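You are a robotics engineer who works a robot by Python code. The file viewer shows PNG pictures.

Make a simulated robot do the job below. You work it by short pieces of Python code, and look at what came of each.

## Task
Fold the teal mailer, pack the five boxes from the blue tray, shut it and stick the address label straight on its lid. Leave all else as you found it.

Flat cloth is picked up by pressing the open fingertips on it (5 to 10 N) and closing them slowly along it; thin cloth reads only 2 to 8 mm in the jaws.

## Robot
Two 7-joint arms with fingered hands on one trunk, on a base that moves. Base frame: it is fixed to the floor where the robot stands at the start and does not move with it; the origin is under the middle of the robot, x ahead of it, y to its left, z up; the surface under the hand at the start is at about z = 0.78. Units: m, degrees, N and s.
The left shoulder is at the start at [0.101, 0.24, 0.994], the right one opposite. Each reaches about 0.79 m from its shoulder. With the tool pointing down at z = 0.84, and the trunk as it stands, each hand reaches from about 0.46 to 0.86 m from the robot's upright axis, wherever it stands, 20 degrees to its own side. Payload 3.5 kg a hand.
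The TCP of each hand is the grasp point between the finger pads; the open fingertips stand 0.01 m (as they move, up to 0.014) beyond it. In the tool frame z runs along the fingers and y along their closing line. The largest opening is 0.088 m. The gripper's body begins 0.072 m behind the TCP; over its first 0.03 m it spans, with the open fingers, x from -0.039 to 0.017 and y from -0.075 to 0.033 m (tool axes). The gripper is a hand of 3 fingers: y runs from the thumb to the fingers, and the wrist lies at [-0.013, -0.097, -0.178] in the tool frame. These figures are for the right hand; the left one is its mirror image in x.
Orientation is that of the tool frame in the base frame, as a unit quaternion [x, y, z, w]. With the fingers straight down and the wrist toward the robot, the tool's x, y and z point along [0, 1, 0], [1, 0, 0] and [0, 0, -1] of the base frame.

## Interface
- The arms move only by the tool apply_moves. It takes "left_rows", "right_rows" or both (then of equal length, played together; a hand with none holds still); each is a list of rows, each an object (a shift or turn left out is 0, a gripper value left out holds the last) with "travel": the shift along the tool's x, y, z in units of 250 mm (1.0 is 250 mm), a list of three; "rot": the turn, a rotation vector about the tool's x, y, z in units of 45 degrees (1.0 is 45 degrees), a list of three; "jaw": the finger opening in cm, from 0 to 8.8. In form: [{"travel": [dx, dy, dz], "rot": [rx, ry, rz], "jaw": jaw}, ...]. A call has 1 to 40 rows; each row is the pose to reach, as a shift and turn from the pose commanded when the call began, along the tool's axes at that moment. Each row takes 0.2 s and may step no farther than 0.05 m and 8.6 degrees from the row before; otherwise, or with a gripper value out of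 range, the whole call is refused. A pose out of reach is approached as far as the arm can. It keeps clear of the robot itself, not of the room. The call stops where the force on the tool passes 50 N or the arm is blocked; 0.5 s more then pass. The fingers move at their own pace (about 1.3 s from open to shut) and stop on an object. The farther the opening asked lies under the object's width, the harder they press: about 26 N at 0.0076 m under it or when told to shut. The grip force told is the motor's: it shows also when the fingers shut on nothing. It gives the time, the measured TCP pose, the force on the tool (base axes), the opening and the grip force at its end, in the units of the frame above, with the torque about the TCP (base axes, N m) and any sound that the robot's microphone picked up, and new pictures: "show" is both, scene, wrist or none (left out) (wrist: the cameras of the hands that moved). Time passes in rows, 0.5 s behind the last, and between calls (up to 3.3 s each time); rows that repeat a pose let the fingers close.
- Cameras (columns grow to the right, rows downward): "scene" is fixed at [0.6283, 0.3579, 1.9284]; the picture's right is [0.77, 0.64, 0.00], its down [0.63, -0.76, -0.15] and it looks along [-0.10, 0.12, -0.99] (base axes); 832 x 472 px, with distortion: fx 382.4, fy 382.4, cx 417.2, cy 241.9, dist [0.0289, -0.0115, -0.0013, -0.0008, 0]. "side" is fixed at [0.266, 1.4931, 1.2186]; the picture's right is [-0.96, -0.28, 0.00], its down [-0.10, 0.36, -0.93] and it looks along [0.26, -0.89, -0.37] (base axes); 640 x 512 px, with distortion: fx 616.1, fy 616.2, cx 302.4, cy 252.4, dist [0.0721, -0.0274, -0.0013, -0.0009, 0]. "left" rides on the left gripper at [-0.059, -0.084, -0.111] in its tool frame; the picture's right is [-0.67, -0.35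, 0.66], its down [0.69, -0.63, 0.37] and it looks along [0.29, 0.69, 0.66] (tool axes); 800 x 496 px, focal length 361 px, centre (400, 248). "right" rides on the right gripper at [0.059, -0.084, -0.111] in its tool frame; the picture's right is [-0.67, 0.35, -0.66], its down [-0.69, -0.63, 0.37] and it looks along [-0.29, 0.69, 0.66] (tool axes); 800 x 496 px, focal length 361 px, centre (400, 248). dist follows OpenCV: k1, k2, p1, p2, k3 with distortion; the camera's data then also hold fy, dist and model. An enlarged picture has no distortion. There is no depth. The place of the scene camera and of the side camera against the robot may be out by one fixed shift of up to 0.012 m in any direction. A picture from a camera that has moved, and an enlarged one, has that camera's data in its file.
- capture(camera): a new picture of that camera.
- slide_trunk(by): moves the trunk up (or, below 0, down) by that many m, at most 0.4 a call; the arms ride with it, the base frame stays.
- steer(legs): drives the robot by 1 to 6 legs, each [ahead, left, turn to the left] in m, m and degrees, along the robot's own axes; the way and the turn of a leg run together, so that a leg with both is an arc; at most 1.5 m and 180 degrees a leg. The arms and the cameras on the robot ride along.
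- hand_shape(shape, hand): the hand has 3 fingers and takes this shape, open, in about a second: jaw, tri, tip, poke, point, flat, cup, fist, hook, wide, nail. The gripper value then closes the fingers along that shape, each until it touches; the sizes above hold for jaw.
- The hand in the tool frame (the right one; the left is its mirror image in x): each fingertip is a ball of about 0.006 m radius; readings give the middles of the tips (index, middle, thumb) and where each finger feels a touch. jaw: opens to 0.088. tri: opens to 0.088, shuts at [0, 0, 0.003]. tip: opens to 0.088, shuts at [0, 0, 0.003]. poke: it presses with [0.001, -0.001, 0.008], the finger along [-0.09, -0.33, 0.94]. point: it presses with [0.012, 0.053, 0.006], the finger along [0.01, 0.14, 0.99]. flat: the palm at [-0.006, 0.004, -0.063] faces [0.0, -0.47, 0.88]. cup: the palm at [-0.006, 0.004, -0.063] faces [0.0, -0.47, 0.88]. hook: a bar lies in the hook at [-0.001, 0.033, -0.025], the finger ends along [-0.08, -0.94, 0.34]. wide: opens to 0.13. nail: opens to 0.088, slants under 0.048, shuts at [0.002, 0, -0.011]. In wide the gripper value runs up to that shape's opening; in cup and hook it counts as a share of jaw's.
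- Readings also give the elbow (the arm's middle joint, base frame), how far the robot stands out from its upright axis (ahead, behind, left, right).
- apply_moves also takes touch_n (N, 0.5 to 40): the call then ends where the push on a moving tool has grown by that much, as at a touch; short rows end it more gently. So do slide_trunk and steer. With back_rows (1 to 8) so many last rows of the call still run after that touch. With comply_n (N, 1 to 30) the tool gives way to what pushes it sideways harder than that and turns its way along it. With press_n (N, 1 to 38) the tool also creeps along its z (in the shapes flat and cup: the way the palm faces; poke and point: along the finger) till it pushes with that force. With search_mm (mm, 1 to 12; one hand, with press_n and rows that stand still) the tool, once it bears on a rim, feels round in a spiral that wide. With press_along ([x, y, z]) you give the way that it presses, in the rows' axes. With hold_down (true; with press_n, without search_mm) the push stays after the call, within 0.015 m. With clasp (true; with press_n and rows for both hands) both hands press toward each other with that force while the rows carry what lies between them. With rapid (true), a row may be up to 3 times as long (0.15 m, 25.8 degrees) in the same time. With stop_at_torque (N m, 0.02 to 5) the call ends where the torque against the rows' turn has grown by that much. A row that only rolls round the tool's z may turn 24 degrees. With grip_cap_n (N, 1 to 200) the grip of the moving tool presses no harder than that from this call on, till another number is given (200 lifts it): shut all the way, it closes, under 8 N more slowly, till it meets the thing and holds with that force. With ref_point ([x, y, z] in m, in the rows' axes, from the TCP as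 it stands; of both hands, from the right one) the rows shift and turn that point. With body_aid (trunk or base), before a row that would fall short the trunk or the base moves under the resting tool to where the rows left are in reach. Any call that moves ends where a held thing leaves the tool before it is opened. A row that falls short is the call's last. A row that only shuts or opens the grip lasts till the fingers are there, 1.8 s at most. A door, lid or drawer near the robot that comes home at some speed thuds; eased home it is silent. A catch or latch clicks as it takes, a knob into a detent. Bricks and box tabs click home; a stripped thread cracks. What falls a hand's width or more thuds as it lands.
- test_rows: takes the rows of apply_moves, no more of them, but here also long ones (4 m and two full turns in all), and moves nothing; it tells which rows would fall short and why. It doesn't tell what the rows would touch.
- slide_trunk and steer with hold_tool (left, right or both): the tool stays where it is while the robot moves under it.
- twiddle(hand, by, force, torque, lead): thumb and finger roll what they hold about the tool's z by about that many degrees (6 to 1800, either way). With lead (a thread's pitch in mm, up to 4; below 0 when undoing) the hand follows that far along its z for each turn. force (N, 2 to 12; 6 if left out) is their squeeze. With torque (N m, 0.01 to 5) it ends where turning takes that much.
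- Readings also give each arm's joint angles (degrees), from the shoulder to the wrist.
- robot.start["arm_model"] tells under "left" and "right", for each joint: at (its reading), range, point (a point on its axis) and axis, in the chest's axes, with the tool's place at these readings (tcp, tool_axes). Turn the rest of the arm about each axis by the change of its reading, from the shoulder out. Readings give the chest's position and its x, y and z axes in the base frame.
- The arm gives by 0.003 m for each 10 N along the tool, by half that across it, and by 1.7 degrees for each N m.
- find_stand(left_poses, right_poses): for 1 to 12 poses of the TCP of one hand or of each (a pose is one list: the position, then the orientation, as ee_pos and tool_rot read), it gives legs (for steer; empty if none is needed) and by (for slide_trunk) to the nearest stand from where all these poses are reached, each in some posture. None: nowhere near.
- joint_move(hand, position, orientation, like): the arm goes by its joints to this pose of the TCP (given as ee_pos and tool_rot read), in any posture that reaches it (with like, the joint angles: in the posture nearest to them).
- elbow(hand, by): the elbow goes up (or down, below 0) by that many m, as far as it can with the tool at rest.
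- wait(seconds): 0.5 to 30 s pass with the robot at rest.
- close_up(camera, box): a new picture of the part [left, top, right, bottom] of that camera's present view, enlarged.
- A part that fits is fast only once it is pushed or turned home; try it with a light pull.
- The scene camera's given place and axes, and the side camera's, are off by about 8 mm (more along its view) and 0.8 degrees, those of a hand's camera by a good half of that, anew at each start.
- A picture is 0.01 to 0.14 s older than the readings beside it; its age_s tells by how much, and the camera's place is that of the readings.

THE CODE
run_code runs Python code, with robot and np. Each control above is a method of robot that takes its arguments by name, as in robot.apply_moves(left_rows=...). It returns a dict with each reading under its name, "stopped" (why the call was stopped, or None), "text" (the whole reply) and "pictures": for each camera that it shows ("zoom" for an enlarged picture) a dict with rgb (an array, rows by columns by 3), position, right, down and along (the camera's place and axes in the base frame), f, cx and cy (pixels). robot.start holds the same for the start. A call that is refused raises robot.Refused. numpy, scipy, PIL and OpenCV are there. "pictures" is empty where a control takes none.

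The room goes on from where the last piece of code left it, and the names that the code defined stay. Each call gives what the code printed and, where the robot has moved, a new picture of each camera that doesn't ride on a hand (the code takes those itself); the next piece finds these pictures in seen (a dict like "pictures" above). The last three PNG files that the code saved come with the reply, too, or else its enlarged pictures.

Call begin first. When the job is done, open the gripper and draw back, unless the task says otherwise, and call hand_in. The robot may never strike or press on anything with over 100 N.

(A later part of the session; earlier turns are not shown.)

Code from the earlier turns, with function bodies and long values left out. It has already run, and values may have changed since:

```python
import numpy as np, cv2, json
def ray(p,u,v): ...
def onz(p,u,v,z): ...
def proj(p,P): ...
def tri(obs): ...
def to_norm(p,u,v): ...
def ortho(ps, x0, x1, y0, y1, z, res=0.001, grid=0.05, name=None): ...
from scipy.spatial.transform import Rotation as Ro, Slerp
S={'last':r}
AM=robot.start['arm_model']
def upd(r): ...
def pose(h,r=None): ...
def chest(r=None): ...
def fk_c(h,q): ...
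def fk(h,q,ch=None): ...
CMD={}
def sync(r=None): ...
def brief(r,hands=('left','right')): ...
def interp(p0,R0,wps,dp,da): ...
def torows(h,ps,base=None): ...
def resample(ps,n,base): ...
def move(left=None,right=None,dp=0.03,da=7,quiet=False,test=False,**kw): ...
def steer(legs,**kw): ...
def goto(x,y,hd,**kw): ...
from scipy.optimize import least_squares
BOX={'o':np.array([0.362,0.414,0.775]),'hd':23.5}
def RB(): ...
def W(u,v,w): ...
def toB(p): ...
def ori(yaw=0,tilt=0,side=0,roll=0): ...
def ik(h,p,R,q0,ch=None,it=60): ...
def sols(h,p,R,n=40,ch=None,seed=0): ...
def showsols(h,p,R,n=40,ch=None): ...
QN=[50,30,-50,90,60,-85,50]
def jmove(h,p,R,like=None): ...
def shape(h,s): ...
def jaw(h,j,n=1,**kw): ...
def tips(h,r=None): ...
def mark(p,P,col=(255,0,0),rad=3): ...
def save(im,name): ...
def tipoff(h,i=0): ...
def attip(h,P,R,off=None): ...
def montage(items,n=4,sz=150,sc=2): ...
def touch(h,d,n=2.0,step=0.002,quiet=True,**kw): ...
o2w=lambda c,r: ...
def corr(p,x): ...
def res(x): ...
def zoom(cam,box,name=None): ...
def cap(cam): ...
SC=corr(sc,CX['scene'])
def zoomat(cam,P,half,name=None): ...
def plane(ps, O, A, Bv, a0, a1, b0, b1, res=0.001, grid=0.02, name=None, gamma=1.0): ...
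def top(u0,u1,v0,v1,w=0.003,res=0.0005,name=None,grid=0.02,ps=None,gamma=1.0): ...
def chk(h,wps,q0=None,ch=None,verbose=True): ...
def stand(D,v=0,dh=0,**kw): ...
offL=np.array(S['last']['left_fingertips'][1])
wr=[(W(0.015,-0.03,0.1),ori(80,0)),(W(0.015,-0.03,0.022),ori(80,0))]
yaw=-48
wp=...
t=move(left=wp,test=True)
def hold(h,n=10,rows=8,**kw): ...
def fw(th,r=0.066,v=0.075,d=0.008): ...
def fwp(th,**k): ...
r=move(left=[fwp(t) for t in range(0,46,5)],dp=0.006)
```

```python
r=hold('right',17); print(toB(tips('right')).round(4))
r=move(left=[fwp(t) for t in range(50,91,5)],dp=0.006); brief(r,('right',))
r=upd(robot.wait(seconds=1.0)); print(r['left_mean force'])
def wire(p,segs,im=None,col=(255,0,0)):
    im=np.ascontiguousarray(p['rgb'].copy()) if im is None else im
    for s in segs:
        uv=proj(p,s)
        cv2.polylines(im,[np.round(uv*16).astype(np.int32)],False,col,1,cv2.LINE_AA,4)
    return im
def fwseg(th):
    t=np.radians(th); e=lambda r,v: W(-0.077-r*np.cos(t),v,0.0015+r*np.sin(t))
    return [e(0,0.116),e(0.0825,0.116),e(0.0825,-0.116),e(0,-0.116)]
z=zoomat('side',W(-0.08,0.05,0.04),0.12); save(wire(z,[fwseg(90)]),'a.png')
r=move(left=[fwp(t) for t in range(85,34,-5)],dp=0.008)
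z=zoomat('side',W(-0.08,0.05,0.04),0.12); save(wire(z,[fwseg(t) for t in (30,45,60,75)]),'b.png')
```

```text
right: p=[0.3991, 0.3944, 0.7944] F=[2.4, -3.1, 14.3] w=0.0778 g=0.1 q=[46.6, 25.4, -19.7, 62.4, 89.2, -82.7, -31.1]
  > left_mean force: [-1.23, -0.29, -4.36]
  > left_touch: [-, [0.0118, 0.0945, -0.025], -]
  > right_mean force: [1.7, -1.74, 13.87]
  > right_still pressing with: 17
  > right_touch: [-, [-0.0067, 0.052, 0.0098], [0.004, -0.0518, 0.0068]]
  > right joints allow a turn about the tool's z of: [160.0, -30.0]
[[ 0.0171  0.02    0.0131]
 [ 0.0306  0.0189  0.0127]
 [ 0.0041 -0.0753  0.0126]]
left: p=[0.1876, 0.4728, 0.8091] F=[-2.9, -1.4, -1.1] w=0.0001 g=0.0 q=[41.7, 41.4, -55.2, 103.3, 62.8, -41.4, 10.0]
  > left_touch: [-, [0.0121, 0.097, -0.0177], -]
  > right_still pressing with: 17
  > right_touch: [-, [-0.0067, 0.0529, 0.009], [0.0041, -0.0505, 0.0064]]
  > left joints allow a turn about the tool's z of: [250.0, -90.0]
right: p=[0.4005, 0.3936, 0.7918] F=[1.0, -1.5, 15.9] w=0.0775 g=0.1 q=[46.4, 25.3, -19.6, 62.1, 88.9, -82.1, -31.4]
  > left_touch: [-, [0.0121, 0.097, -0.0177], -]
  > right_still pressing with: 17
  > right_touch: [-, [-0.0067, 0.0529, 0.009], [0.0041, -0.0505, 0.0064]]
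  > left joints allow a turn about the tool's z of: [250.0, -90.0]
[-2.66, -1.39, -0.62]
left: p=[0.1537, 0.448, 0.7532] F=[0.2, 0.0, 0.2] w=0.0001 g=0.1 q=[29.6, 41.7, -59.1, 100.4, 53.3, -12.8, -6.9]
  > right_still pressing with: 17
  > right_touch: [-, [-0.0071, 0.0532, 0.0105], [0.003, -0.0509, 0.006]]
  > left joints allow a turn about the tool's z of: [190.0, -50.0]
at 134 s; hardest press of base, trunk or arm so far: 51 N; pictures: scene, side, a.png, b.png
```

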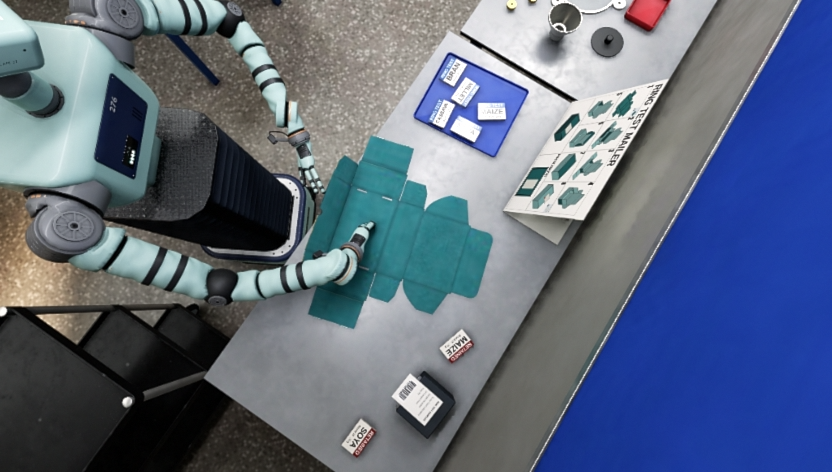

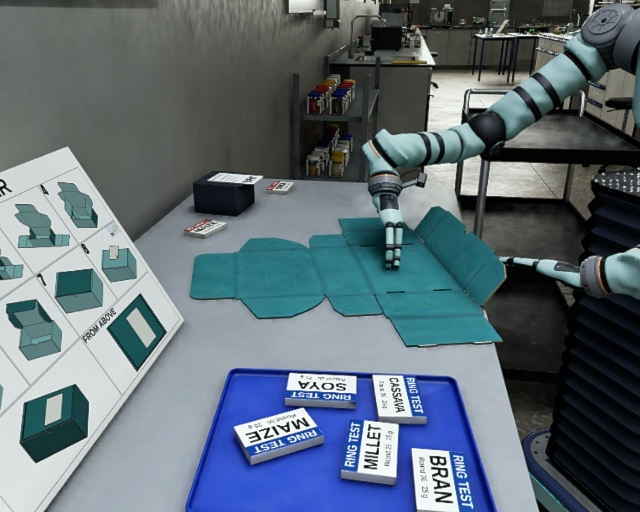

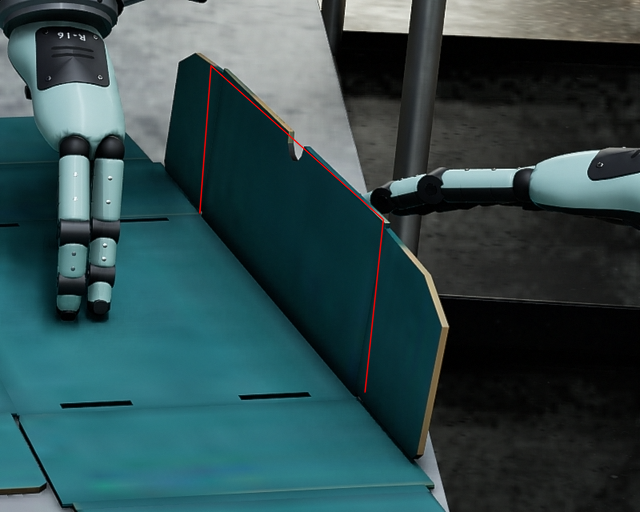

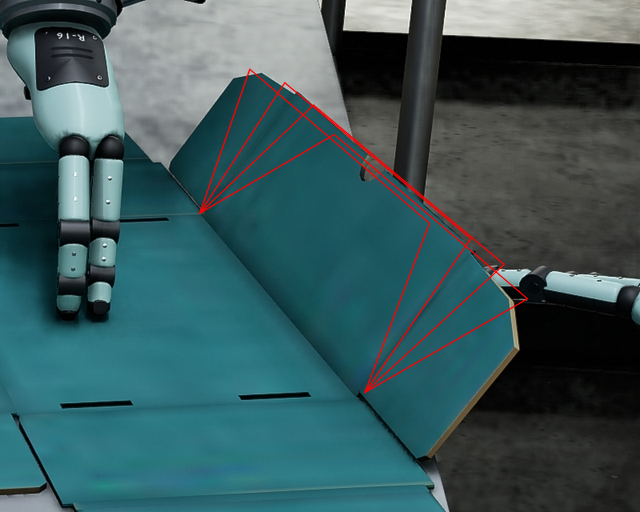

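```python
ANG=dict(F=52,B=0,FL=0,FR=0,BL=0,BR=0,SL=0,SR=0,PL=0,PR=0,IL=0,IR=0,L=0,DL=0,DR=0,T=0)
def Trot(pt,ax,deg):
    R=Ro.from_rotvec(np.array(ax,float)*np.radians(deg)).as_matrix(); T=np.eye(4); T[:3,:3]=R; p=np.array(pt,float); T[:3,3]=p-R@p; return T
ZH=0.0015
def frames(A=None):
    A={**ANG,**(A or {})}; T={'base':np.eye(4)}
    T['F']=Trot([-0.077,0,ZH],[0,1,0],A['F']); T['B']=Trot([0.077,0,ZH],[0,-1,0],A['B'])
    T['L']=T['B']@Trot([0.1605,0,ZH],[0,-1,0],A['L']); T['T']=T['L']@Trot([0.310,0,ZH],[0,-1,0],A['T'])
    for s,n in ((1,'L'),(-1,'R')):
        T['F'+n]=T['F']@Trot([0,s*0.116,ZH],[s,0,0],A['F'+n]); T['B'+n]=T['B']@Trot([0,s*0.116,ZH],[s,0,0],A['B'+n])
        T['S'+n]=Trot([0,s*0.119,ZH],[s,0,0],A['S'+n]); T['P'+n]=T['S'+n]@Trot([0,s*0.2025,ZH],[s,0,0],A['P'+n]); T['I'+n]=T['P'+n]@Trot([0,s*0.209,ZH],[s,0,0],A['I'+n])
        T['D'+n]=T['L']@Trot([0,s*0.108,ZH],[s,0,0],A['D'+n])
    return T
POLY={'base':[(-77,119),(77,119),(77,-119),(-77,-119)],'F':[(-77,116),(-159.5,116),(-159.5,-116),(-77,-116)],'B':[(77,116),(160.5,116),(160.5,-116),(77,-116)],
 'L':[(160.5,108),(310,108),(310,-108),(160.5,-108)],'T':[(310,103),(367,103),(381,97),(387,83),(387,-83),(381,-97),(367,-103),(310,-103)]}
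for s,n in ((1,'L'),(-1,'R')):
    POLY['F'+n]=[(u,s*v) for u,v in [(-79.5,116),(-79.5,183),(-83,187.5),(-142,187.5),(-154,162),(-158,116)]]
    POLY['B'+n]=[(-u,v) for u,v in POLY['F'+n]]
    POLY['S'+n]=[(u,s*v) for u,v in [(-78,119),(-78,202.5),(78,202.5),(78,119)]]
    POLY['P'+n]=[(u,s*v) for u,v in [(-74,202.5),(-74,209),(74,209),(74,202.5)]]
    POLY['I'+n]=[(u,s*v) for u,v in [(-74,209),(-71,290),(71,290),(74,209)]]
    POLY['D'+n]=[(u,s*v) for u,v in [(163,108),(164,120),(170,132),(179,145),(191,157),(207,169),(226,181),(277,181),(303,108)]]
def ptB(pan,u,v,w=ZH,A=None,T=None):
    T=T or frames(A); return (T[pan]@[u,v,w,1])[:3]
def pt(pan,u,v,w=ZH,A=None,T=None): return W(*ptB(pan,u,v,w,A,T))
def segs(A=None,pans=None,w=0.003):
    T=frames(A); out=[]
    for k in pans or POLY:
        P=[pt(k,u/1000,v/1000,w,T=T) for u,v in POLY[k]]; out.append(P+[P[0]])
    if not pans or 'base' in pans:
        for a in(1,-1):
            for b in (1,-1): out.append([W(a*u/1000,b*v/1000,0.003) for u,v in [(25,110),(56,110),(56,114.5),(25,114.5),(25,110)]])
    return out
def view(cam,P,half,name,A=None,pans=None,gamma=0.8,w=0.003,ov=True):
    z=zoomat(cam,P,half); im=np.ascontiguousarray((255*(z['rgb']/255.)**gamma).astype(np.uint8))
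    if ov:
        o=wire(z,segs(A,pans,w),im.copy()); im=cv2.addWeighted(o,0.6,im,0.4,0)
    if name: save(im,name)
    z['im']=im; return z
def fw(th,r=0.066,v=0.075,d=0.008):
    t=np.radians(th); return W(-0.073-r*np.cos(t)-d*np.sin(t),v,0.0015+r*np.sin(t)-d*np.cos(t))
r=move(left=[fwp(t,r=0.064,v=0.06) for t in range(45,131,5)],dp=0.007); brief(r,('right',))
view('side',W(-0.04,0.05,0.04),0.12,'a.png',A={'F':128},pans=['F','FL','FR','base'])
r=move(left=[fwp(t,r=0.064,v=0.06) for t in range(125,69,-5)],dp=0.008)
view('side',W(-0.04,0.05,0.04),0.12,'b.png',A={'F':90},pans=['F','FL','FR','base'])
top(-0.2,0.42,-0.32,0.32,res=0.0006,name='c.png');
```

```text
left: p=[0.2312, 0.4828, 0.8293] F=[-3.0, 0.6, 1.0] w=0.0001 g=0.0 q=[60.2, 32.9, -60.2, 89.6, 78.6, -66.9, 20.6]
  > left_touch: [-, [0.0136, 0.0969, -0.0175], -]
  > right_still pressing with: 17
  > right_touch: [-, [-0.0078, 0.0529, 0.0097], [0.0036, -0.051, 0.0072]]
  > left joints allow a turn about the tool's z of: [80.0, -120.0]
right: p=[0.4013, 0.3944, 0.7915] F=[2.8, -1.5, 17.2] w=0.0778 g=0.0 q=[46.6, 25.2, -19.6, 61.7, 89.2, -82.3, -31.9]
  > left_touch: [-, [0.0136, 0.0969, -0.0175], -]
  > right_still pressing with: 17
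  > right_touch: [-, [-0.0078, 0.0529, 0.0097], [0.0036, -0.051, 0.0072]]
  > left joints allow a turn about the tool's z of: [80.0, -120.0]
left: p=[0.1826, 0.4514, 0.7928] F=[0.3, -0.2, -0.5] w=0.0001 g=0.1 q=[35.6, 38.7, -54.0, 103.6, 55.5, -35.3, 7.5]
  > right_still pressing with: 17
  > right_touch: [-, [-0.0075, 0.0539, 0.0097], [0.0041, -0.0506, 0.0074]]
  > left joints allow a turn about the tool's z of: [10.0, -70.0]
at 144 s; hardest press of base, trunk or arm so far: 51 N; pictures: scene, side, a.png, b.png, c.png
```

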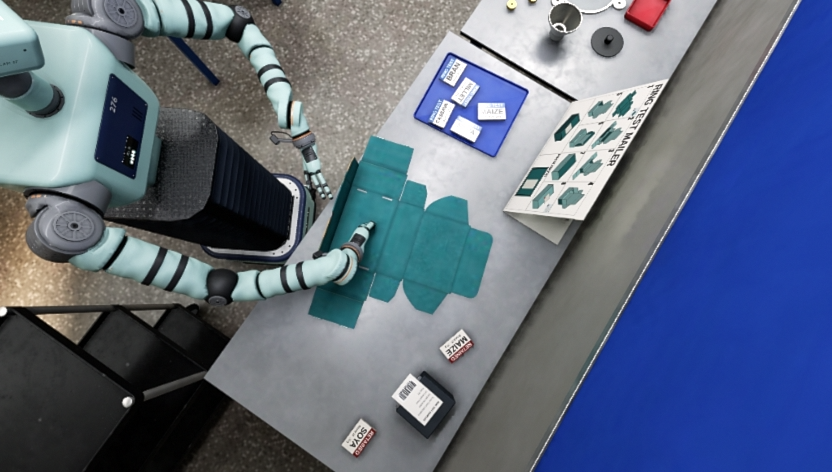

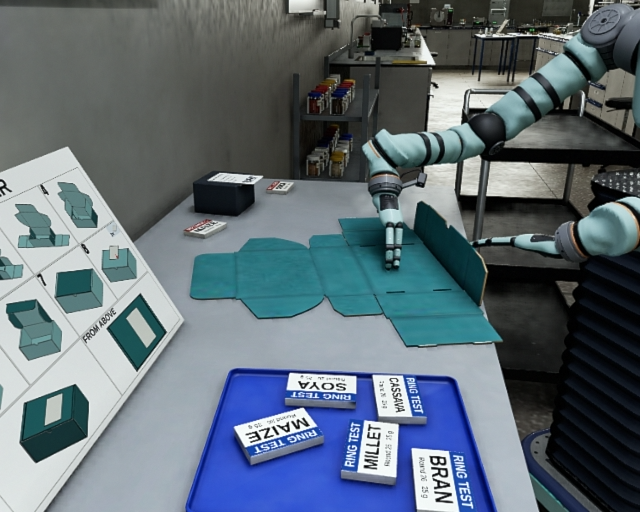

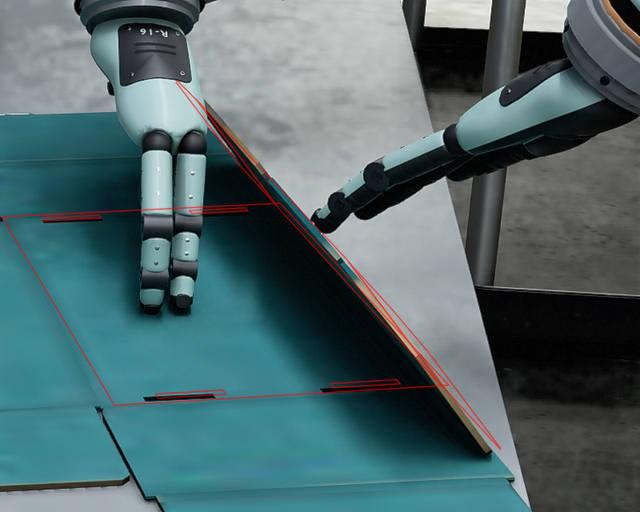

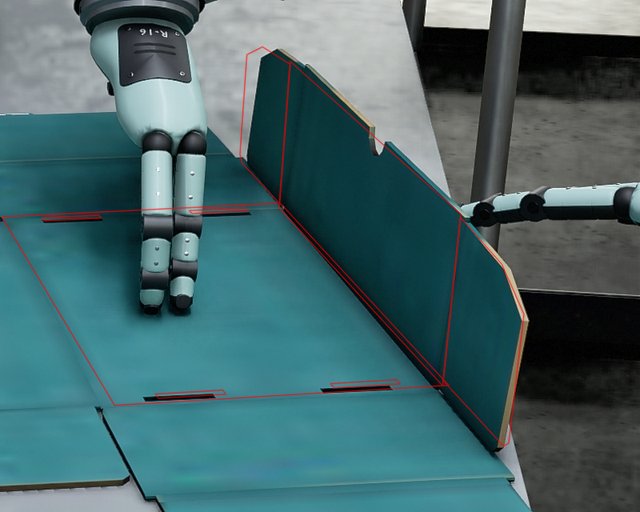

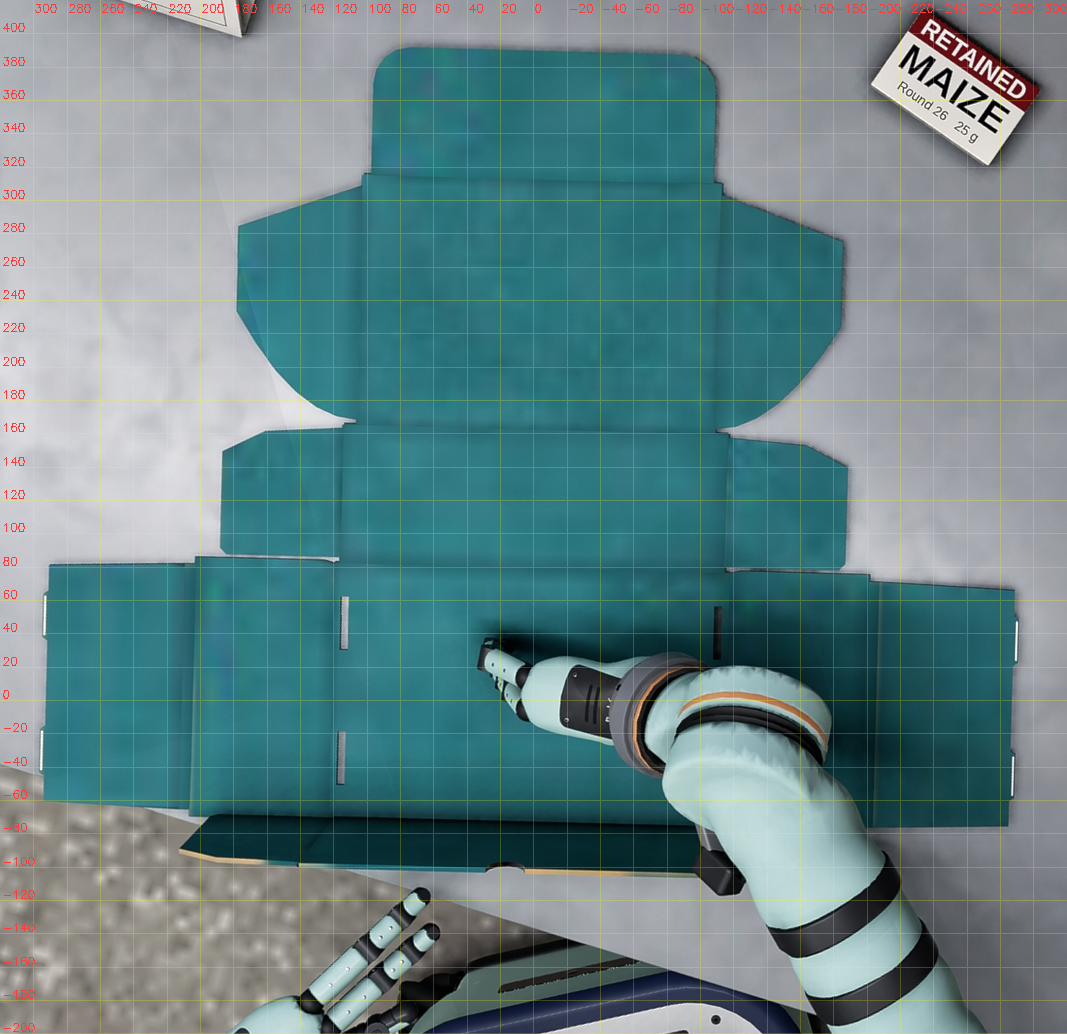

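```python
_top=top
def top(u0,u1,v0,v1,w=0.003,res=0.0005,name=None,grid=0.02,ps=None,gamma=1.0):
    S['top']=(W(0,0,w),RB(),u1,v1,res); return _top(u0,u1,v0,v1,w,res,name,grid,ps,gamma)
S['top']=(W(0,0,0.003),RB(),0.42,0.32,0.0006)
def topw(c,r,t=None):
    O,R,u1,v1,res=t or S['top']; return O+R.apply([u1-r*res,v1-c*res,0])
def tc(c,r,t=None):
    u,v=proj(SC,topw(c,r,t))[0]; return (SC,u,v)
def fit(obs,free=(),pose_free=True,apply=True):
    o0=BOX['o'].copy(); h0=BOX['hd']; A0=dict(ANG)
    def setx(x):
        if pose_free: BOX['o']=o0+[x[0]/1000,x[1]/1000,0]; BOX['hd']=h0+x[2]
        for k,a in zip(free,x[3:]): ANG[k]=A0[k]+a
    def f(x):
        setx(x); T=frames(); e=[]
        for (p,u,v),pan,m in obs:
            P=pt(pan,m[0]/1000,m[1]/1000,(m[2] if len(m)>2 else 3)/1000,T=T); d=(P-p['position'])@p['along']
            e+=list((proj(p,P)[0]-[u,v])*d/p['f']*1000)
        return np.r_[e,x*0.003]
    o=least_squares(f,np.zeros(3+len(free))); setx(o.x)
    print('shift',o.x[:3].round(1),'hd',round(BOX['hd'],2),{k:round(ANG[k],1) for k in free},'res',o.fun[:2*len(obs)].round(1))
    if not apply: BOX['o']=o0; BOX['hd']=h0; ANG.update(A0)
ANG['F']=85
fit([(tc(50,564),'IL',(71,290)),(tc(44,799),'IL',(-71,290)),(tc(1015,590),'IR',(71,-290)),(tc(1008,826),'IR',(-71,-290)),(tc(238,226),'DL',(277,181)),(tc(844,241),'DR',(277,-181)),(tc(299,865),'F',(-159.5,116,1.5)),(tc(181,851),'FL',(-142,187.5,1.5))],free=['F'])
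view('side',W(-0.04,0.05,0.04),0.12,'b.png',pans=['F','FL','FR','base']);
```

```text
shift [ 1.9  3.3 -1.5] hd 22.36 {'F': np.float64(85.5)} res [ 0.2 -0.3 -0.7 -0.6  0.3  0.6 -0.2  1.   0.   1.3 -0.  -0.5  0.2 -0.8
  0.2 -0.8]
at 146 s; hardest press of base, trunk or arm so far: 51 N; pictures: b.png
```

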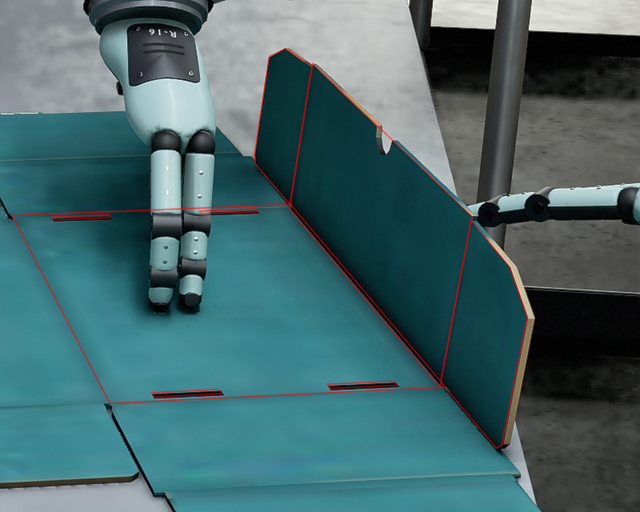

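```python
def fw(th,r=0.066,v=0.075,d=0.008):
    t=np.radians(th); return W(-0.0775-r*np.cos(t)-d*np.sin(t),v,0.0015+r*np.sin(t)-d*np.cos(t))
r=move(left=[fwp(t,r=0.064,v=0.057) for t in list(range(75,131,5))+[134,134]],dp=0.007,quiet=True)
r=move(left=[fwp(t,r=0.064,v=0.057) for t in range(125,69,-5)],dp=0.008,quiet=True)
move(left=[attip('left',W(-0.14,0.12,0.14),ori(-48,15),offL),(W(-0.02,0.27,0.14),ori(-60,0))])
r=shape('left','nail'); r=jaw('left',4.5,3); brief(r)
ANG['F']=89
view('side',W(-0.04,0.05,0.04),0.12,'b.png',pans=['F','FL','FR','base']);
z=cap('left'); save(mark(z,tips('left')),'a.png')
```

```text
left: p=[0.2574, 0.6608, 0.9216] F=[-0.2, -0.7, 0.4] w=0.0001 g=0.0 q=[73.3, 38.8, -53.3, 54.5, 123.3, -78.0, -31.8]
  > right_still pressing with: 17
  > right_touch: [-, [-0.007, 0.0527, 0.0087], [0.0036, -0.0512, 0.0063]]
  > left joints allow a turn about the tool's z of: [20.0, -160.0]
left: p=[0.2577, 0.6609, 0.9217] F=[-0.4, 0.5, -0.3] w=0.0439 g=0.0 q=[73.2, 38.9, -53.3, 54.6, 123.1, -77.9, -31.8]
right: p=[0.4008, 0.395, 0.7912] F=[1.3, -2.2, 17.1] w=0.0777 g=0.1 q=[46.4, 25.2, -19.6, 62.1, 89.1, -82.2, -31.6]
  > left_mean force: [0.12, 0.07, -0.12]
  > right_mean force: [1.61, -1.91, 17.58]
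  > right_still pressing with: 17
  > right_touch: [-, [-0.007, 0.052, 0.0085], [0.0044, -0.0513, 0.007]]
  > left joints allow a turn about the tool's z of: [20.0, -160.0]
at 161 s; hardest press of base, trunk or arm so far: 51 N; pictures: scene, side, b.png, a.png
```

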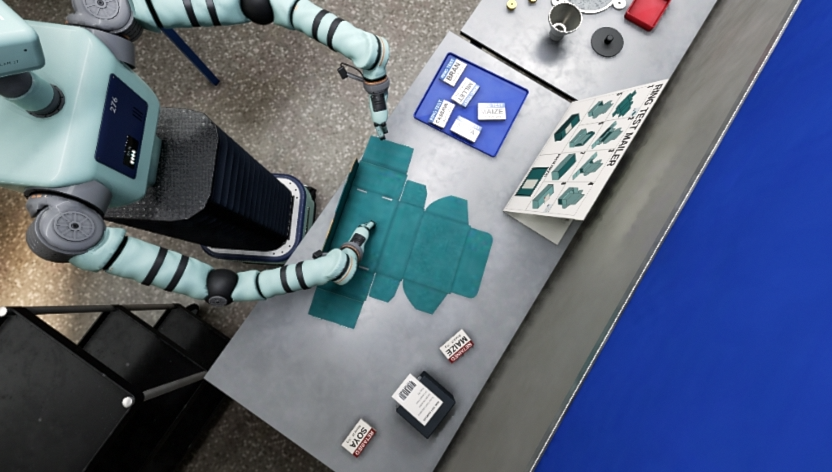

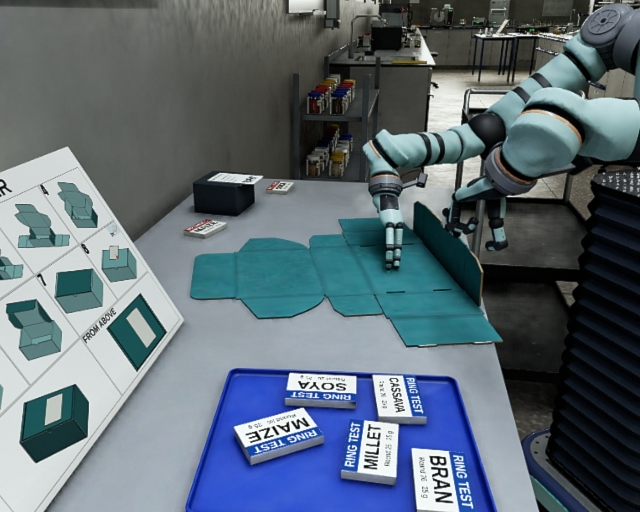

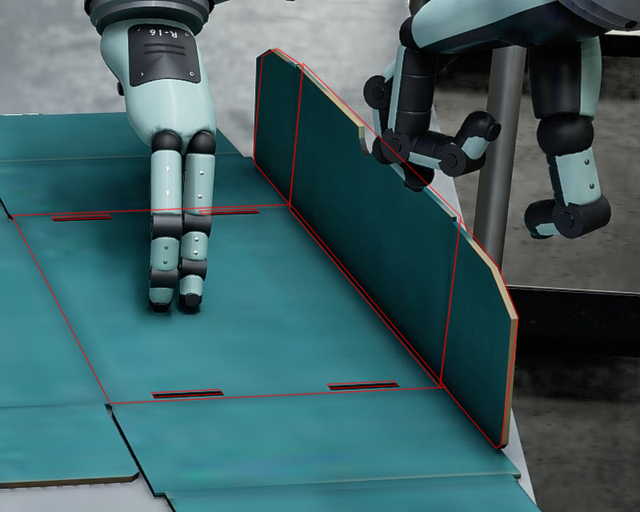

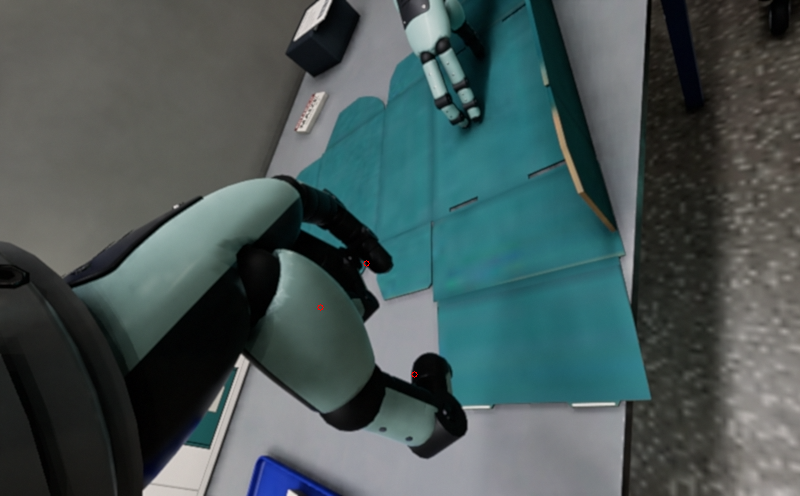

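```python
ANG['F']=90.5
def chest_at(D,v,dh,up):
    # up = trunk height above its lowest (0.093 at the start)
    f=(up-0.093)/0.15; x=0.0787+(0.007-0.0787)*f; zz=1.0013+0.1665*f; pit=19.8-12.8*f
    Rz=Ro.from_euler('z',BOX['hd']+dh,degrees=True); p=W(-D,v,0); p[2]=zz
    return p+Rz.apply([x,0.002,0]),(Rz*Ro.from_euler('y',pit,degrees=True)).as_matrix()
def reach(h,poses,ch,q0=None):
    q=np.array(q0 if q0 is not None else QN,float); rg=np.array(AM[h]['range'])
    for w in poses:
        q,e=ik(h,w[0],w[1],q,ch,it=100); print('  ',h,q.round().astype(int).tolist(),'elbow',toB(fk(h,q,ch)[2][3]).round(2),'err',round(e,4))
thumbN=np.array([0,-0.0282,-0.0106])
for st in [(0.45,0,-10,0.243),(0.45,0,-10,0.17),(0.44,0.03,-15,0.17)]:
    ch=chest_at(*st); print(st)
    reach('left',[attip('left',W(0.2,0.18,0.007),ori(-56,5),thumbN),attip('left',W(0.25,0.19,0.007),ori(-80,5),thumbN),attip('left',W(0.13,0.15,0.13),ori(-56,5),thumbN)],ch)
    reach('right',[(W(0.03,0,0.012),ori(70,0)),(W(-0.035,-0.155,0.012),ori(85,0))],ch)
p,R=pose('right'); CMD['right']=(p,R)
r=move(right=[(p+[0,0,0.02],R),(p+[0,0,0.13],R)])
```

```text
(0.45, 0, -10, 0.243)
   left [52, 39, -38, 48, 106, -56, -38] elbow [-0.11  0.32  0.24] err 0
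   left [69, 30, -72, 10, 160, -75, -77] elbow [-0.07  0.24  0.28] err 0.0458
   left [81, 29, -74, 5, 161, -93, -41] elbow [-0.05  0.21  0.33] err 0.0978
   right [58, 16, -57, 73, 83, -64, -8] elbow [-0.19 -0.3   0.21] err 0
   right [47, 41, -53, 92, 104, -72, -31] elbow [-0.26 -0.43  0.22] err 0
(0.45, 0, -10, 0.17)
   left [52, 54, -34, 75, 101, -62, -15] elbow [-0.09  0.38  0.18] err 0
   left [70, 40, -32, 33, 123, -88, -54] elbow [-0.04  0.29  0.21] err 0
   left [58, 70, -36, 104, 103, -66, 13] elbow [-0.1   0.43  0.25] err 0
   right [65, 22, -51, 93, 84, -79, 12] elbow [-0.15 -0.33  0.14] err 0
   right [53, 47, -44, 110, 107, -83, -13] elbow [-0.23 -0.45  0.15] err 0
(0.44, 0.03, -15, 0.17)
   left [46, 60, -33, 85, 97, -58, -7] elbow [-0.07  0.42  0.18] err 0
   left [60, 50, -33, 52, 123, -81, -45] elbow [-0.03  0.35  0.19] err 0
   left [54, 77, -36, 111, 99, -62, 20] elbow [-0.08  0.45  0.27] err 0
   right [66, 21, -52, 92, 87, -79, 7] elbow [-0.17 -0.32  0.14] err 0
   right [55, 46, -45, 107, 111, -85, -18] elbow [-0.25 -0.43  0.15] err 0
!! off right [ 0.0001  0.0006 -0.0082] 1.5
right: p=[0.4009, 0.3956, 0.913] F=[0.5, -0.6, 1.0] w=0.0822 g=0.0 q=[53.5, 33.3, -20.9, 76.0, 99.5, -96.9, -10.2]
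  > right joints allow a turn about the tool's z of: [170.0, -60.0]
at 164 s; hardest press of base, trunk or arm so far: 51 N; pictures: scene, side
```

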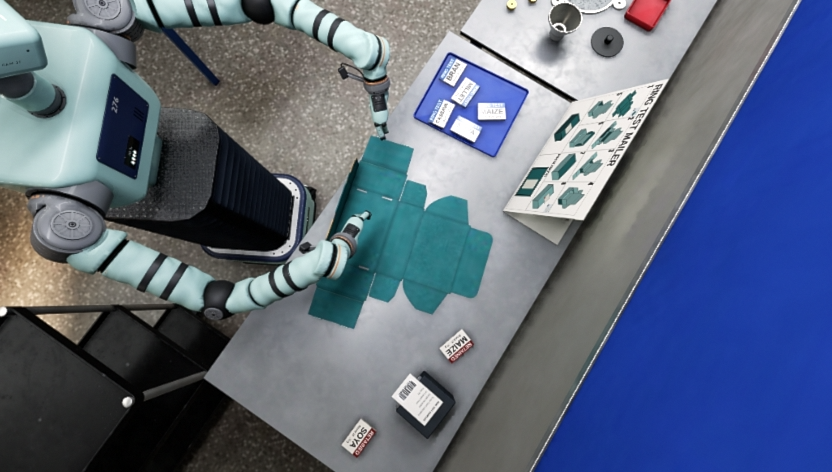

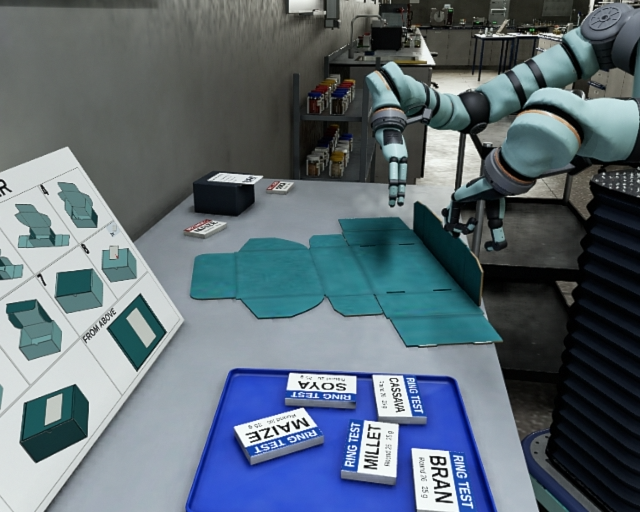

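```python
sync()
move(left=(W(-0.02,0.27,0.2),ori(-50,0)),right=(W(-0.03,-0.05,0.2),ori(70,0)))
r=stand(0.45,0.02,-13)
r=upd(robot.slide_trunk(by=-0.07,hold_tool='both')); sync(); brief(r); print(r['trunk travel left (down, up)'],toB(r['chest position']),toB(pose('left')[0]),toB(pose('right')[0]))
```

```text
left: p=[0.2543, 0.6602, 0.9807] F=[-0.7, 0.2, -0.3] w=0.0439 g=0.0 q=[76.9, 46.2, -55.3, 67.2, 118.6, -74.9, -12.5]
right: p=[0.3653, 0.3594, 0.9799] F=[-0.2, 0.4, -0.1] w=0.0822 g=0.0 q=[50.5, 43.2, -20.3, 98.6, 100.8, -100.1, 17.1]
  > left joints allow a turn about the tool's z of: [30.0, -160.0]
  > right joints allow a turn about the tool's z of: [100.0, -80.0]
[-0.0483, 0.2719, 8.6] None
left: p=[0.544, 0.503, 0.9818] F=[0.1, -0.5, -0.4] w=0.0439 g=0.1 q=[86.5, 54.4, -53.7, 76.9, 123.2, -81.4, -2.0]
right: p=[0.5051, 0.1855, 0.9814] F=[-0.4, -0.7, 0.3] w=0.0822 g=0.0 q=[61.5, 51.4, -19.1, 105.2, 112.0, -106.1, 28.7]
[-0.175, 0.28] [-0.4170215   0.01552488  0.3173    ] [0.1865598  0.01415852 0.2018    ] [ 0.02977663 -0.26465772  0.2014    ]
at 171 s; hardest press of base, trunk or arm so far: 51 N; pictures: scene, side
```

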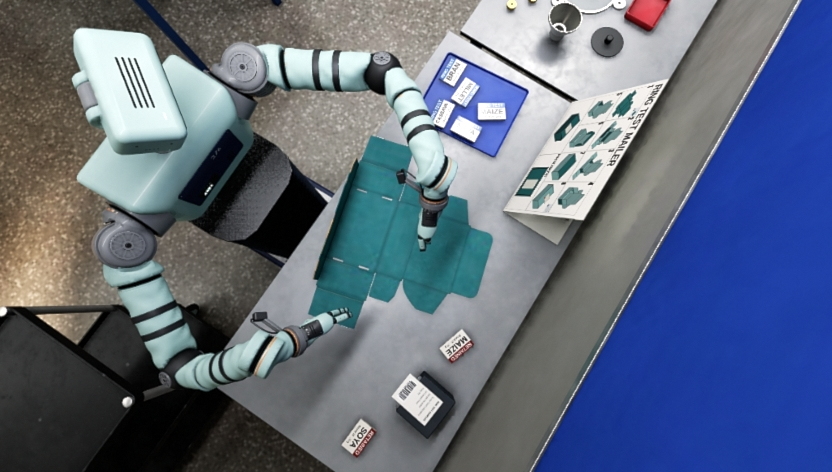

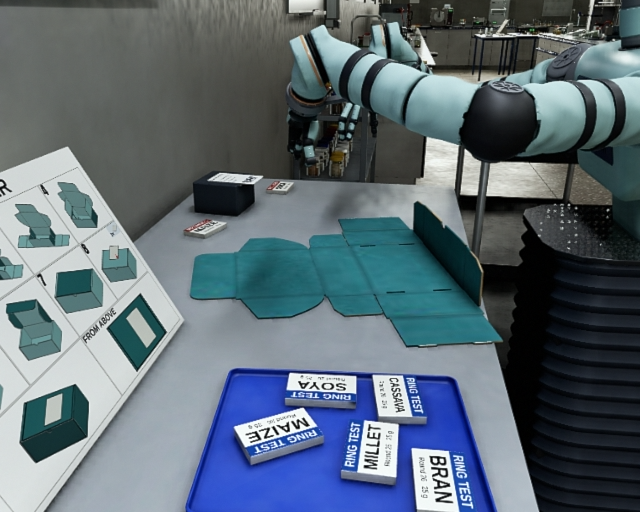

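```python
move(right=[(W(0.03,0.0,0.16),ori(78,0)),(W(0.03,0.0,0.022),ori(78,0))],quiet=True)
r=touch('right',[0,0,-0.02],2.0,0.0015); r=hold('right',10)
thumbN=tipoff('left',2); print(thumbN)
Rn=ori(-55.6,7); dn=np.array([0.565,-0.825,0]); e0=np.array([0.207,0.169,0])
wp=[attip('left',W(*(e0-dn*0.018+[0,0,0.12])),Rn,thumbN),attip('left',W(*(e0-dn*0.018+[0,0,0.02])),Rn,thumbN)]
chk('left',wp); move(left=wp)
r=touch('left',[0,0,-0.02],2.0,0.001,quiet=False); print(toB(tips('left')).round(4))
view('side',W(0.207,0.169,0.02),0.06,'a.png',ov=False)
view('left',tips('left')[2],0.04,'b.png',ov=False);
```

```text
right: p=[0.4059, 0.4297, 0.7906] F=[1.0, -2.0, 10.6] w=0.0825 g=0.1 q=[58.7, 12.2, -39.6, 85.1, 88.1, -91.4, -5.4]
  > left_mean force: [-0.07, 0.12, 0.26]
  > right_mean force: [0.86, -1.31, 9.15]
  > right_still pressing with: 10
  > right_touch: [-, [-0.0083, 0.0533, 0.0088], -]
  > right joints allow a turn about the tool's z of: [100.0, -80.0]
[ 0.0001 -0.0289 -0.011 ]
   left [63, 72, -47, 87, 112, -56, -6] elbow [-0.08  0.43  0.28] err 0
   left [54, 64, -48, 80, 107, -47, -15] elbow [-0.08  0.41  0.23] err 0
left margin 43 err 0
left: p=[0.5164, 0.649, 0.7921] F=[-0.1, 0.0, 0.2] w=0.0439 g=0.0 q=[54.7, 64.4, -48.1, 80.7, 106.1, -47.1, -14.7]
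  > right_still pressing with: 10
  > right_touch: [-, [-0.008, 0.0522, 0.0097], -]
  > left joints allow a turn about the tool's z of: [70.0, -130.0]
left: p=[0.5155, 0.6496, 0.7791] F=[-0.1, 1.3, 2.1] w=0.0439 g=0.0 q=[53.6, 63.4, -48.0, 79.9, 105.5, -46.1, -16.0]
  > left_touch: [-, -, [0.0025, -0.0245, -0.0045]]
  > right_still pressing with: 10
  > right_touch: [-, [-0.0073, 0.0523, 0.0094], -]
  > left joints allow a turn about the tool's z of: [60.0, -10.0]
  > stopped in row 14 (left hand): the force on the tool changed by as much as was asked; the commanded pose now lies on the row's line, as far along as the tool got
[[0.2313 0.1389 0.0134]
 [0.2172 0.1705 0.038 ]
 [0.1991 0.1854 0.0066]]
at 185 s; hardest press of base, trunk or arm so far: 51 N; pictures: scene, side, a.png, b.png
```

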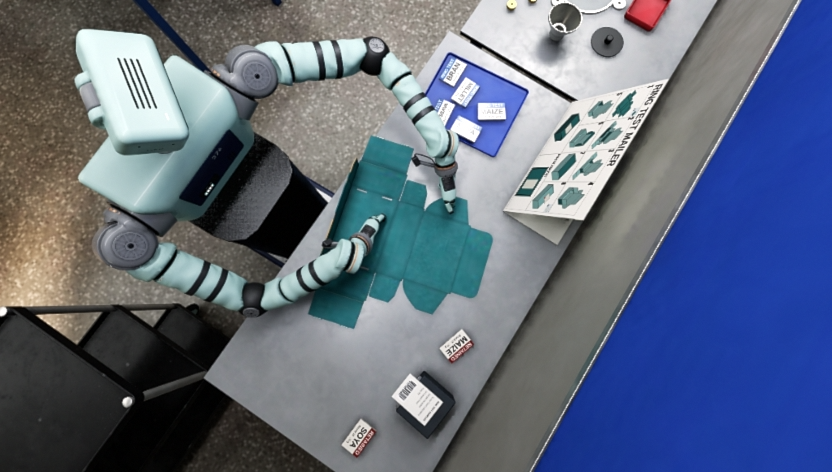

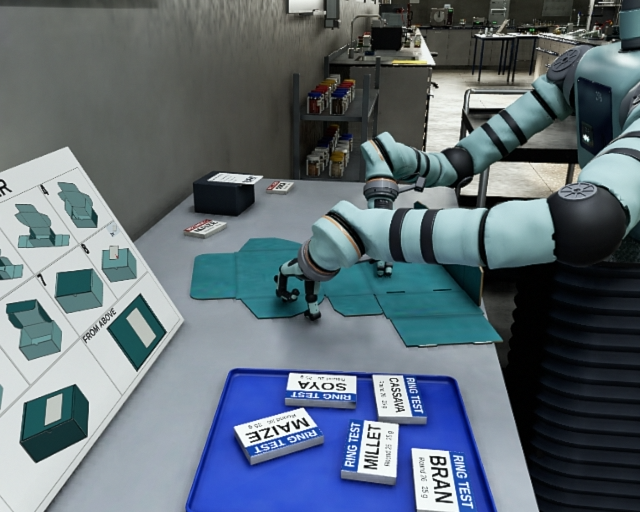

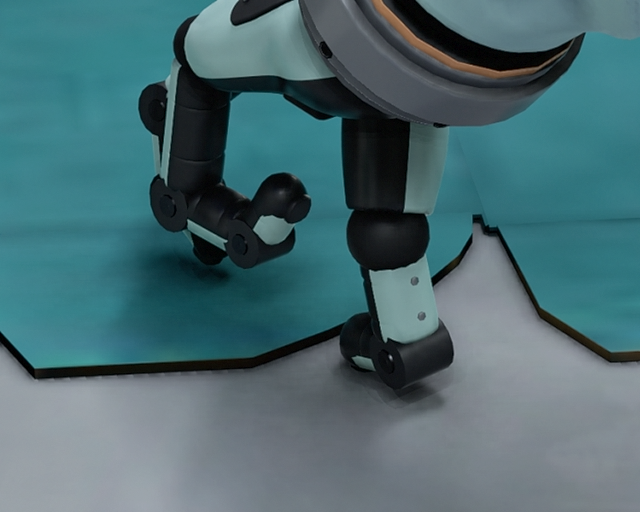

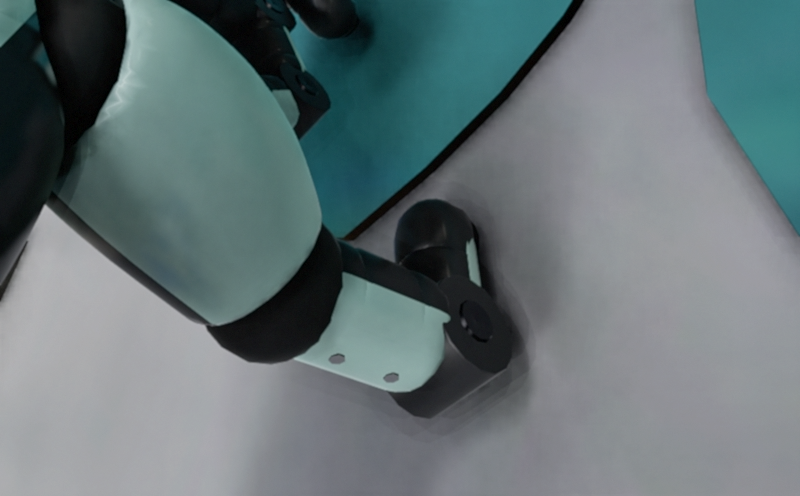

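```python
def slide(h,d,n=2.5,step=0.001,quiet=False):
    p,R=CMD[h]
    return move(**{h:(p+np.array(d),R)},dp=step,press_n=n,press_along=R.inv().apply([0,0,-1]).tolist(),quiet=quiet)
r=slide('left',RB().apply(dn*0.016)); print(toB(tips('left')).round(4))
view('left',tips('left')[2],0.04,'a.png',ov=False);
r=slide('left',RB().apply(dn*0.004)); print(toB(tips('left')).round(4))
view('left',tips('left')[2],0.04,'b.png',ov=False);
view('side',W(0.207,0.169,0.02),0.06,'c.png',ov=False);
```

```text
left: p=[0.5267, 0.6398, 0.7792] F=[-2.5, 1.9, 2.5] w=0.044 g=0.0 q=[55.7, 60.9, -48.6, 77.1, 104.8, -47.1, -15.4]
  > left_touch: [-, -, [-0.0014, -0.0247, -0.0055]]
  > right_still pressing with: 10
  > right_touch: [-, [-0.0074, 0.0529, 0.0089], -]
  > left joints allow a turn about the tool's z of: [60.0, -10.0]
[[0.2379 0.1256 0.0135]
 [0.2239 0.1572 0.0381]
 [0.2052 0.1711 0.0064]]
left: p=[0.5325, 0.6372, 0.7786] F=[-1.4, 0.7, 1.0] w=0.0443 g=0.0 q=[56.2, 60.1, -48.8, 76.3, 104.6, -47.2, -15.4]
  > left_touch: [-, -, [-0.0005, -0.0251, -0.0072]]
  > right_still pressing with: 10
  > right_touch: [-, [-0.0084, 0.0532, 0.0084], -]
  > left joints allow a turn about the tool's z of: [60.0, -10.0]
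[[0.2423 0.121  0.0129]
 [0.2282 0.1526 0.0375]
 [0.2092 0.1678 0.0068]]
at 190 s; hardest press of base, trunk or arm so far: 51 N; pictures: scene, side, a.png, b.png, c.png
```

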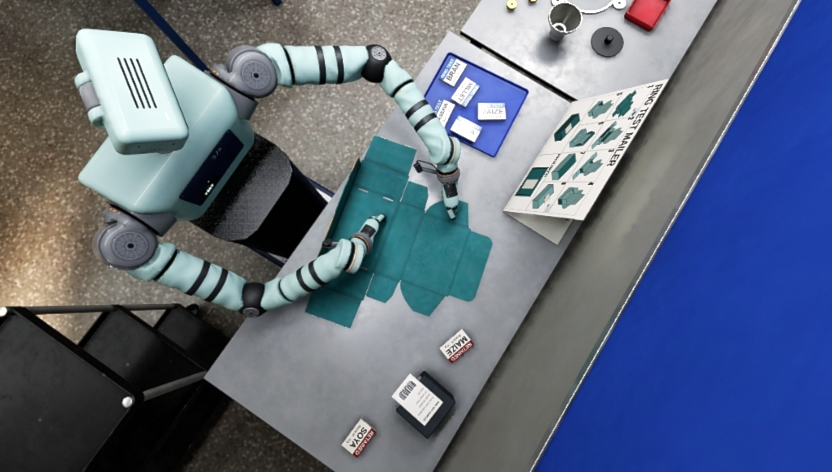

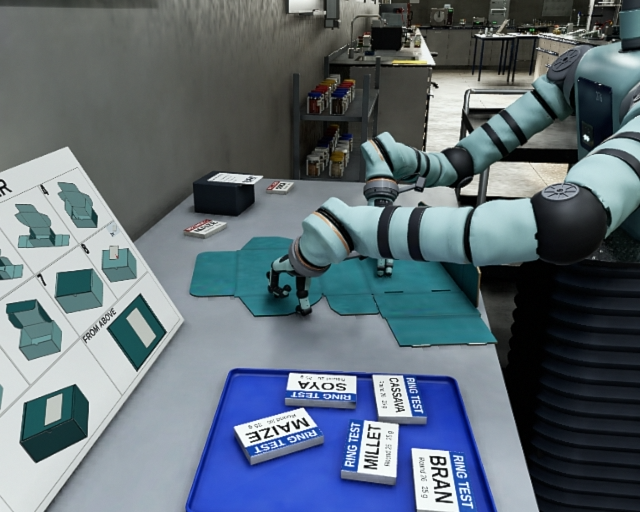

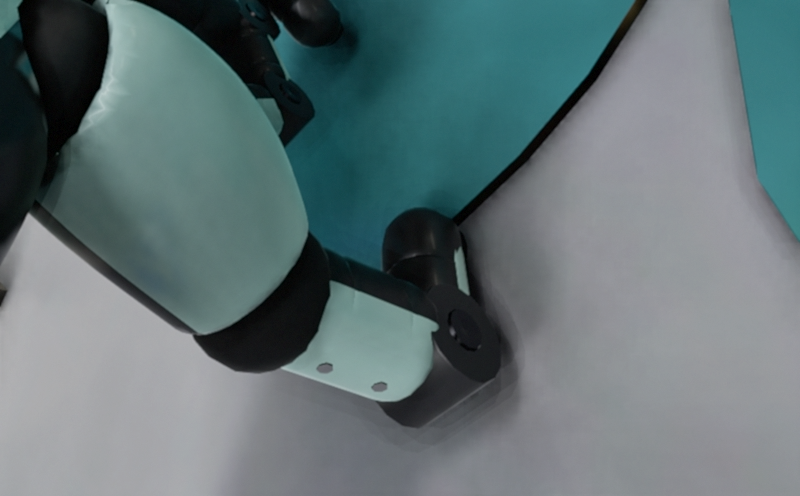

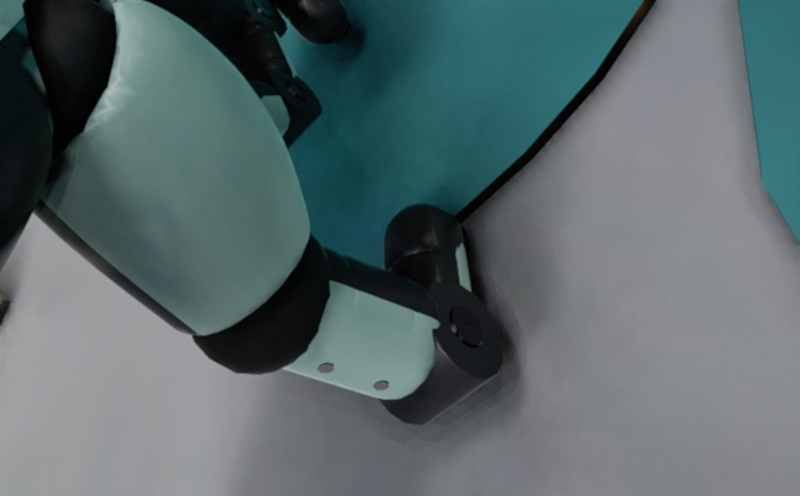

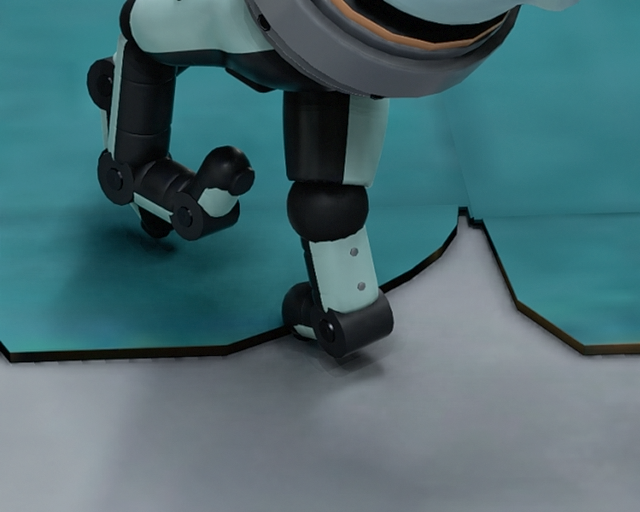

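```python
def rel(h,d=(0,0,0),rv=(0,0,0)):
    p,R=CMD[h]; return (p+np.array(d),R*Ro.from_rotvec(np.radians(rv)))
p,R=pose('right'); CMD['right']=(p,R)
R2=R*Ro.from_rotvec(np.radians([2.0,0,0])); print('thumb dz',(R2.apply([0,-0.05,0])-R.apply([0,-0.05,0])).round(4))
r=move(right=[(p,R2)]*6,press_n=16,hold_down=True)
r=hold('right',16)
r=move(left=rel('left',RB().apply(dn*0.004)),dp=0.001); print(toB(tips('left')).round(4))
r=move(left=rel('left',RB().apply(dn*0.002)+[0,0,0.007]),dp=0.001); print(toB(tips('left')).round(4))
view('left',tips('left')[2],0.04,'b.png',ov=False);
view('side',W(0.207,0.169,0.02),0.06,'c.png',ov=False);
```

```text
thumb dz [-0.      0.      0.0017]
right: p=[0.4056, 0.431, 0.7913] F=[1.2, -0.8, 16.1] w=0.0823 g=0.1 q=[59.5, 12.1, -40.2, 84.5, 88.1, -92.0, -4.6]
  > left_mean force: [-0.43, 0.24, 1.31]
  > left_touch: [-, -, [0.0004, -0.0245, -0.0049]]
  > right_mean force: [0.24, -1.46, 15.87]
  > right_still pressing with: 16
  > right_touch: [-, [-0.0076, 0.0529, 0.0091], -]
  > right joints allow a turn about the tool's z of: [100.0, -70.0]
right: p=[0.4059, 0.4307, 0.7931] F=[0.4, -1.0, 15.2] w=0.0822 g=0.2 q=[59.6, 12.1, -40.2, 84.4, 88.2, -92.1, -4.6]
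  > left_mean force: [0.05, 0.03, 1.05]
  > left_touch: [-, -, [0.0019, -0.0262, -0.0038]]
  > right_mean force: [0.59, -1.05, 16.03]
  > right_still pressing with: 16
  > right_touch: [-, [-0.0079, 0.0524, 0.0086], -]
  > right joints allow a turn about the tool's z of: [100.0, -70.0]
left: p=[0.5351, 0.6368, 0.7801] F=[-2.0, 3.1, 3.0] w=0.0439 g=0.0 q=[56.8, 59.4, -48.9, 75.4, 104.5, -47.5, -15.4]
  > left_touch: [-, -, [-0.0001, -0.0255, -0.0068]]
  > right_still pressing with: 16
  > right_touch: [-, [-0.0065, 0.0522, 0.0091], -]
  > left joints allow a turn about the tool's z of: [50.0, -10.0]
[[0.2445 0.1197 0.0144]
 [0.2305 0.1512 0.039 ]
 [0.2121 0.1665 0.0073]]
left: p=[0.5362, 0.6357, 0.7836] F=[-3.1, 2.1, -0.5] w=0.0444 g=0.0 q=[57.3, 59.7, -48.9, 75.8, 104.5, -48.0, -14.6]
  > left_touch: [-, -, [0.0023, -0.0261, -0.0041]]
  > right_still pressing with: 16
  > right_touch: [-, [-0.0068, 0.0516, 0.0094], -]
  > left joints allow a turn about the tool's z of: [50.0, -130.0]
[[0.2451 0.1182 0.0179]
 [0.2311 0.1498 0.0425]
 [0.2118 0.1644 0.0109]]
at 196 s; hardest press of base, trunk or arm so far: 51 N; pictures: scene, side, b.png, c.png
```

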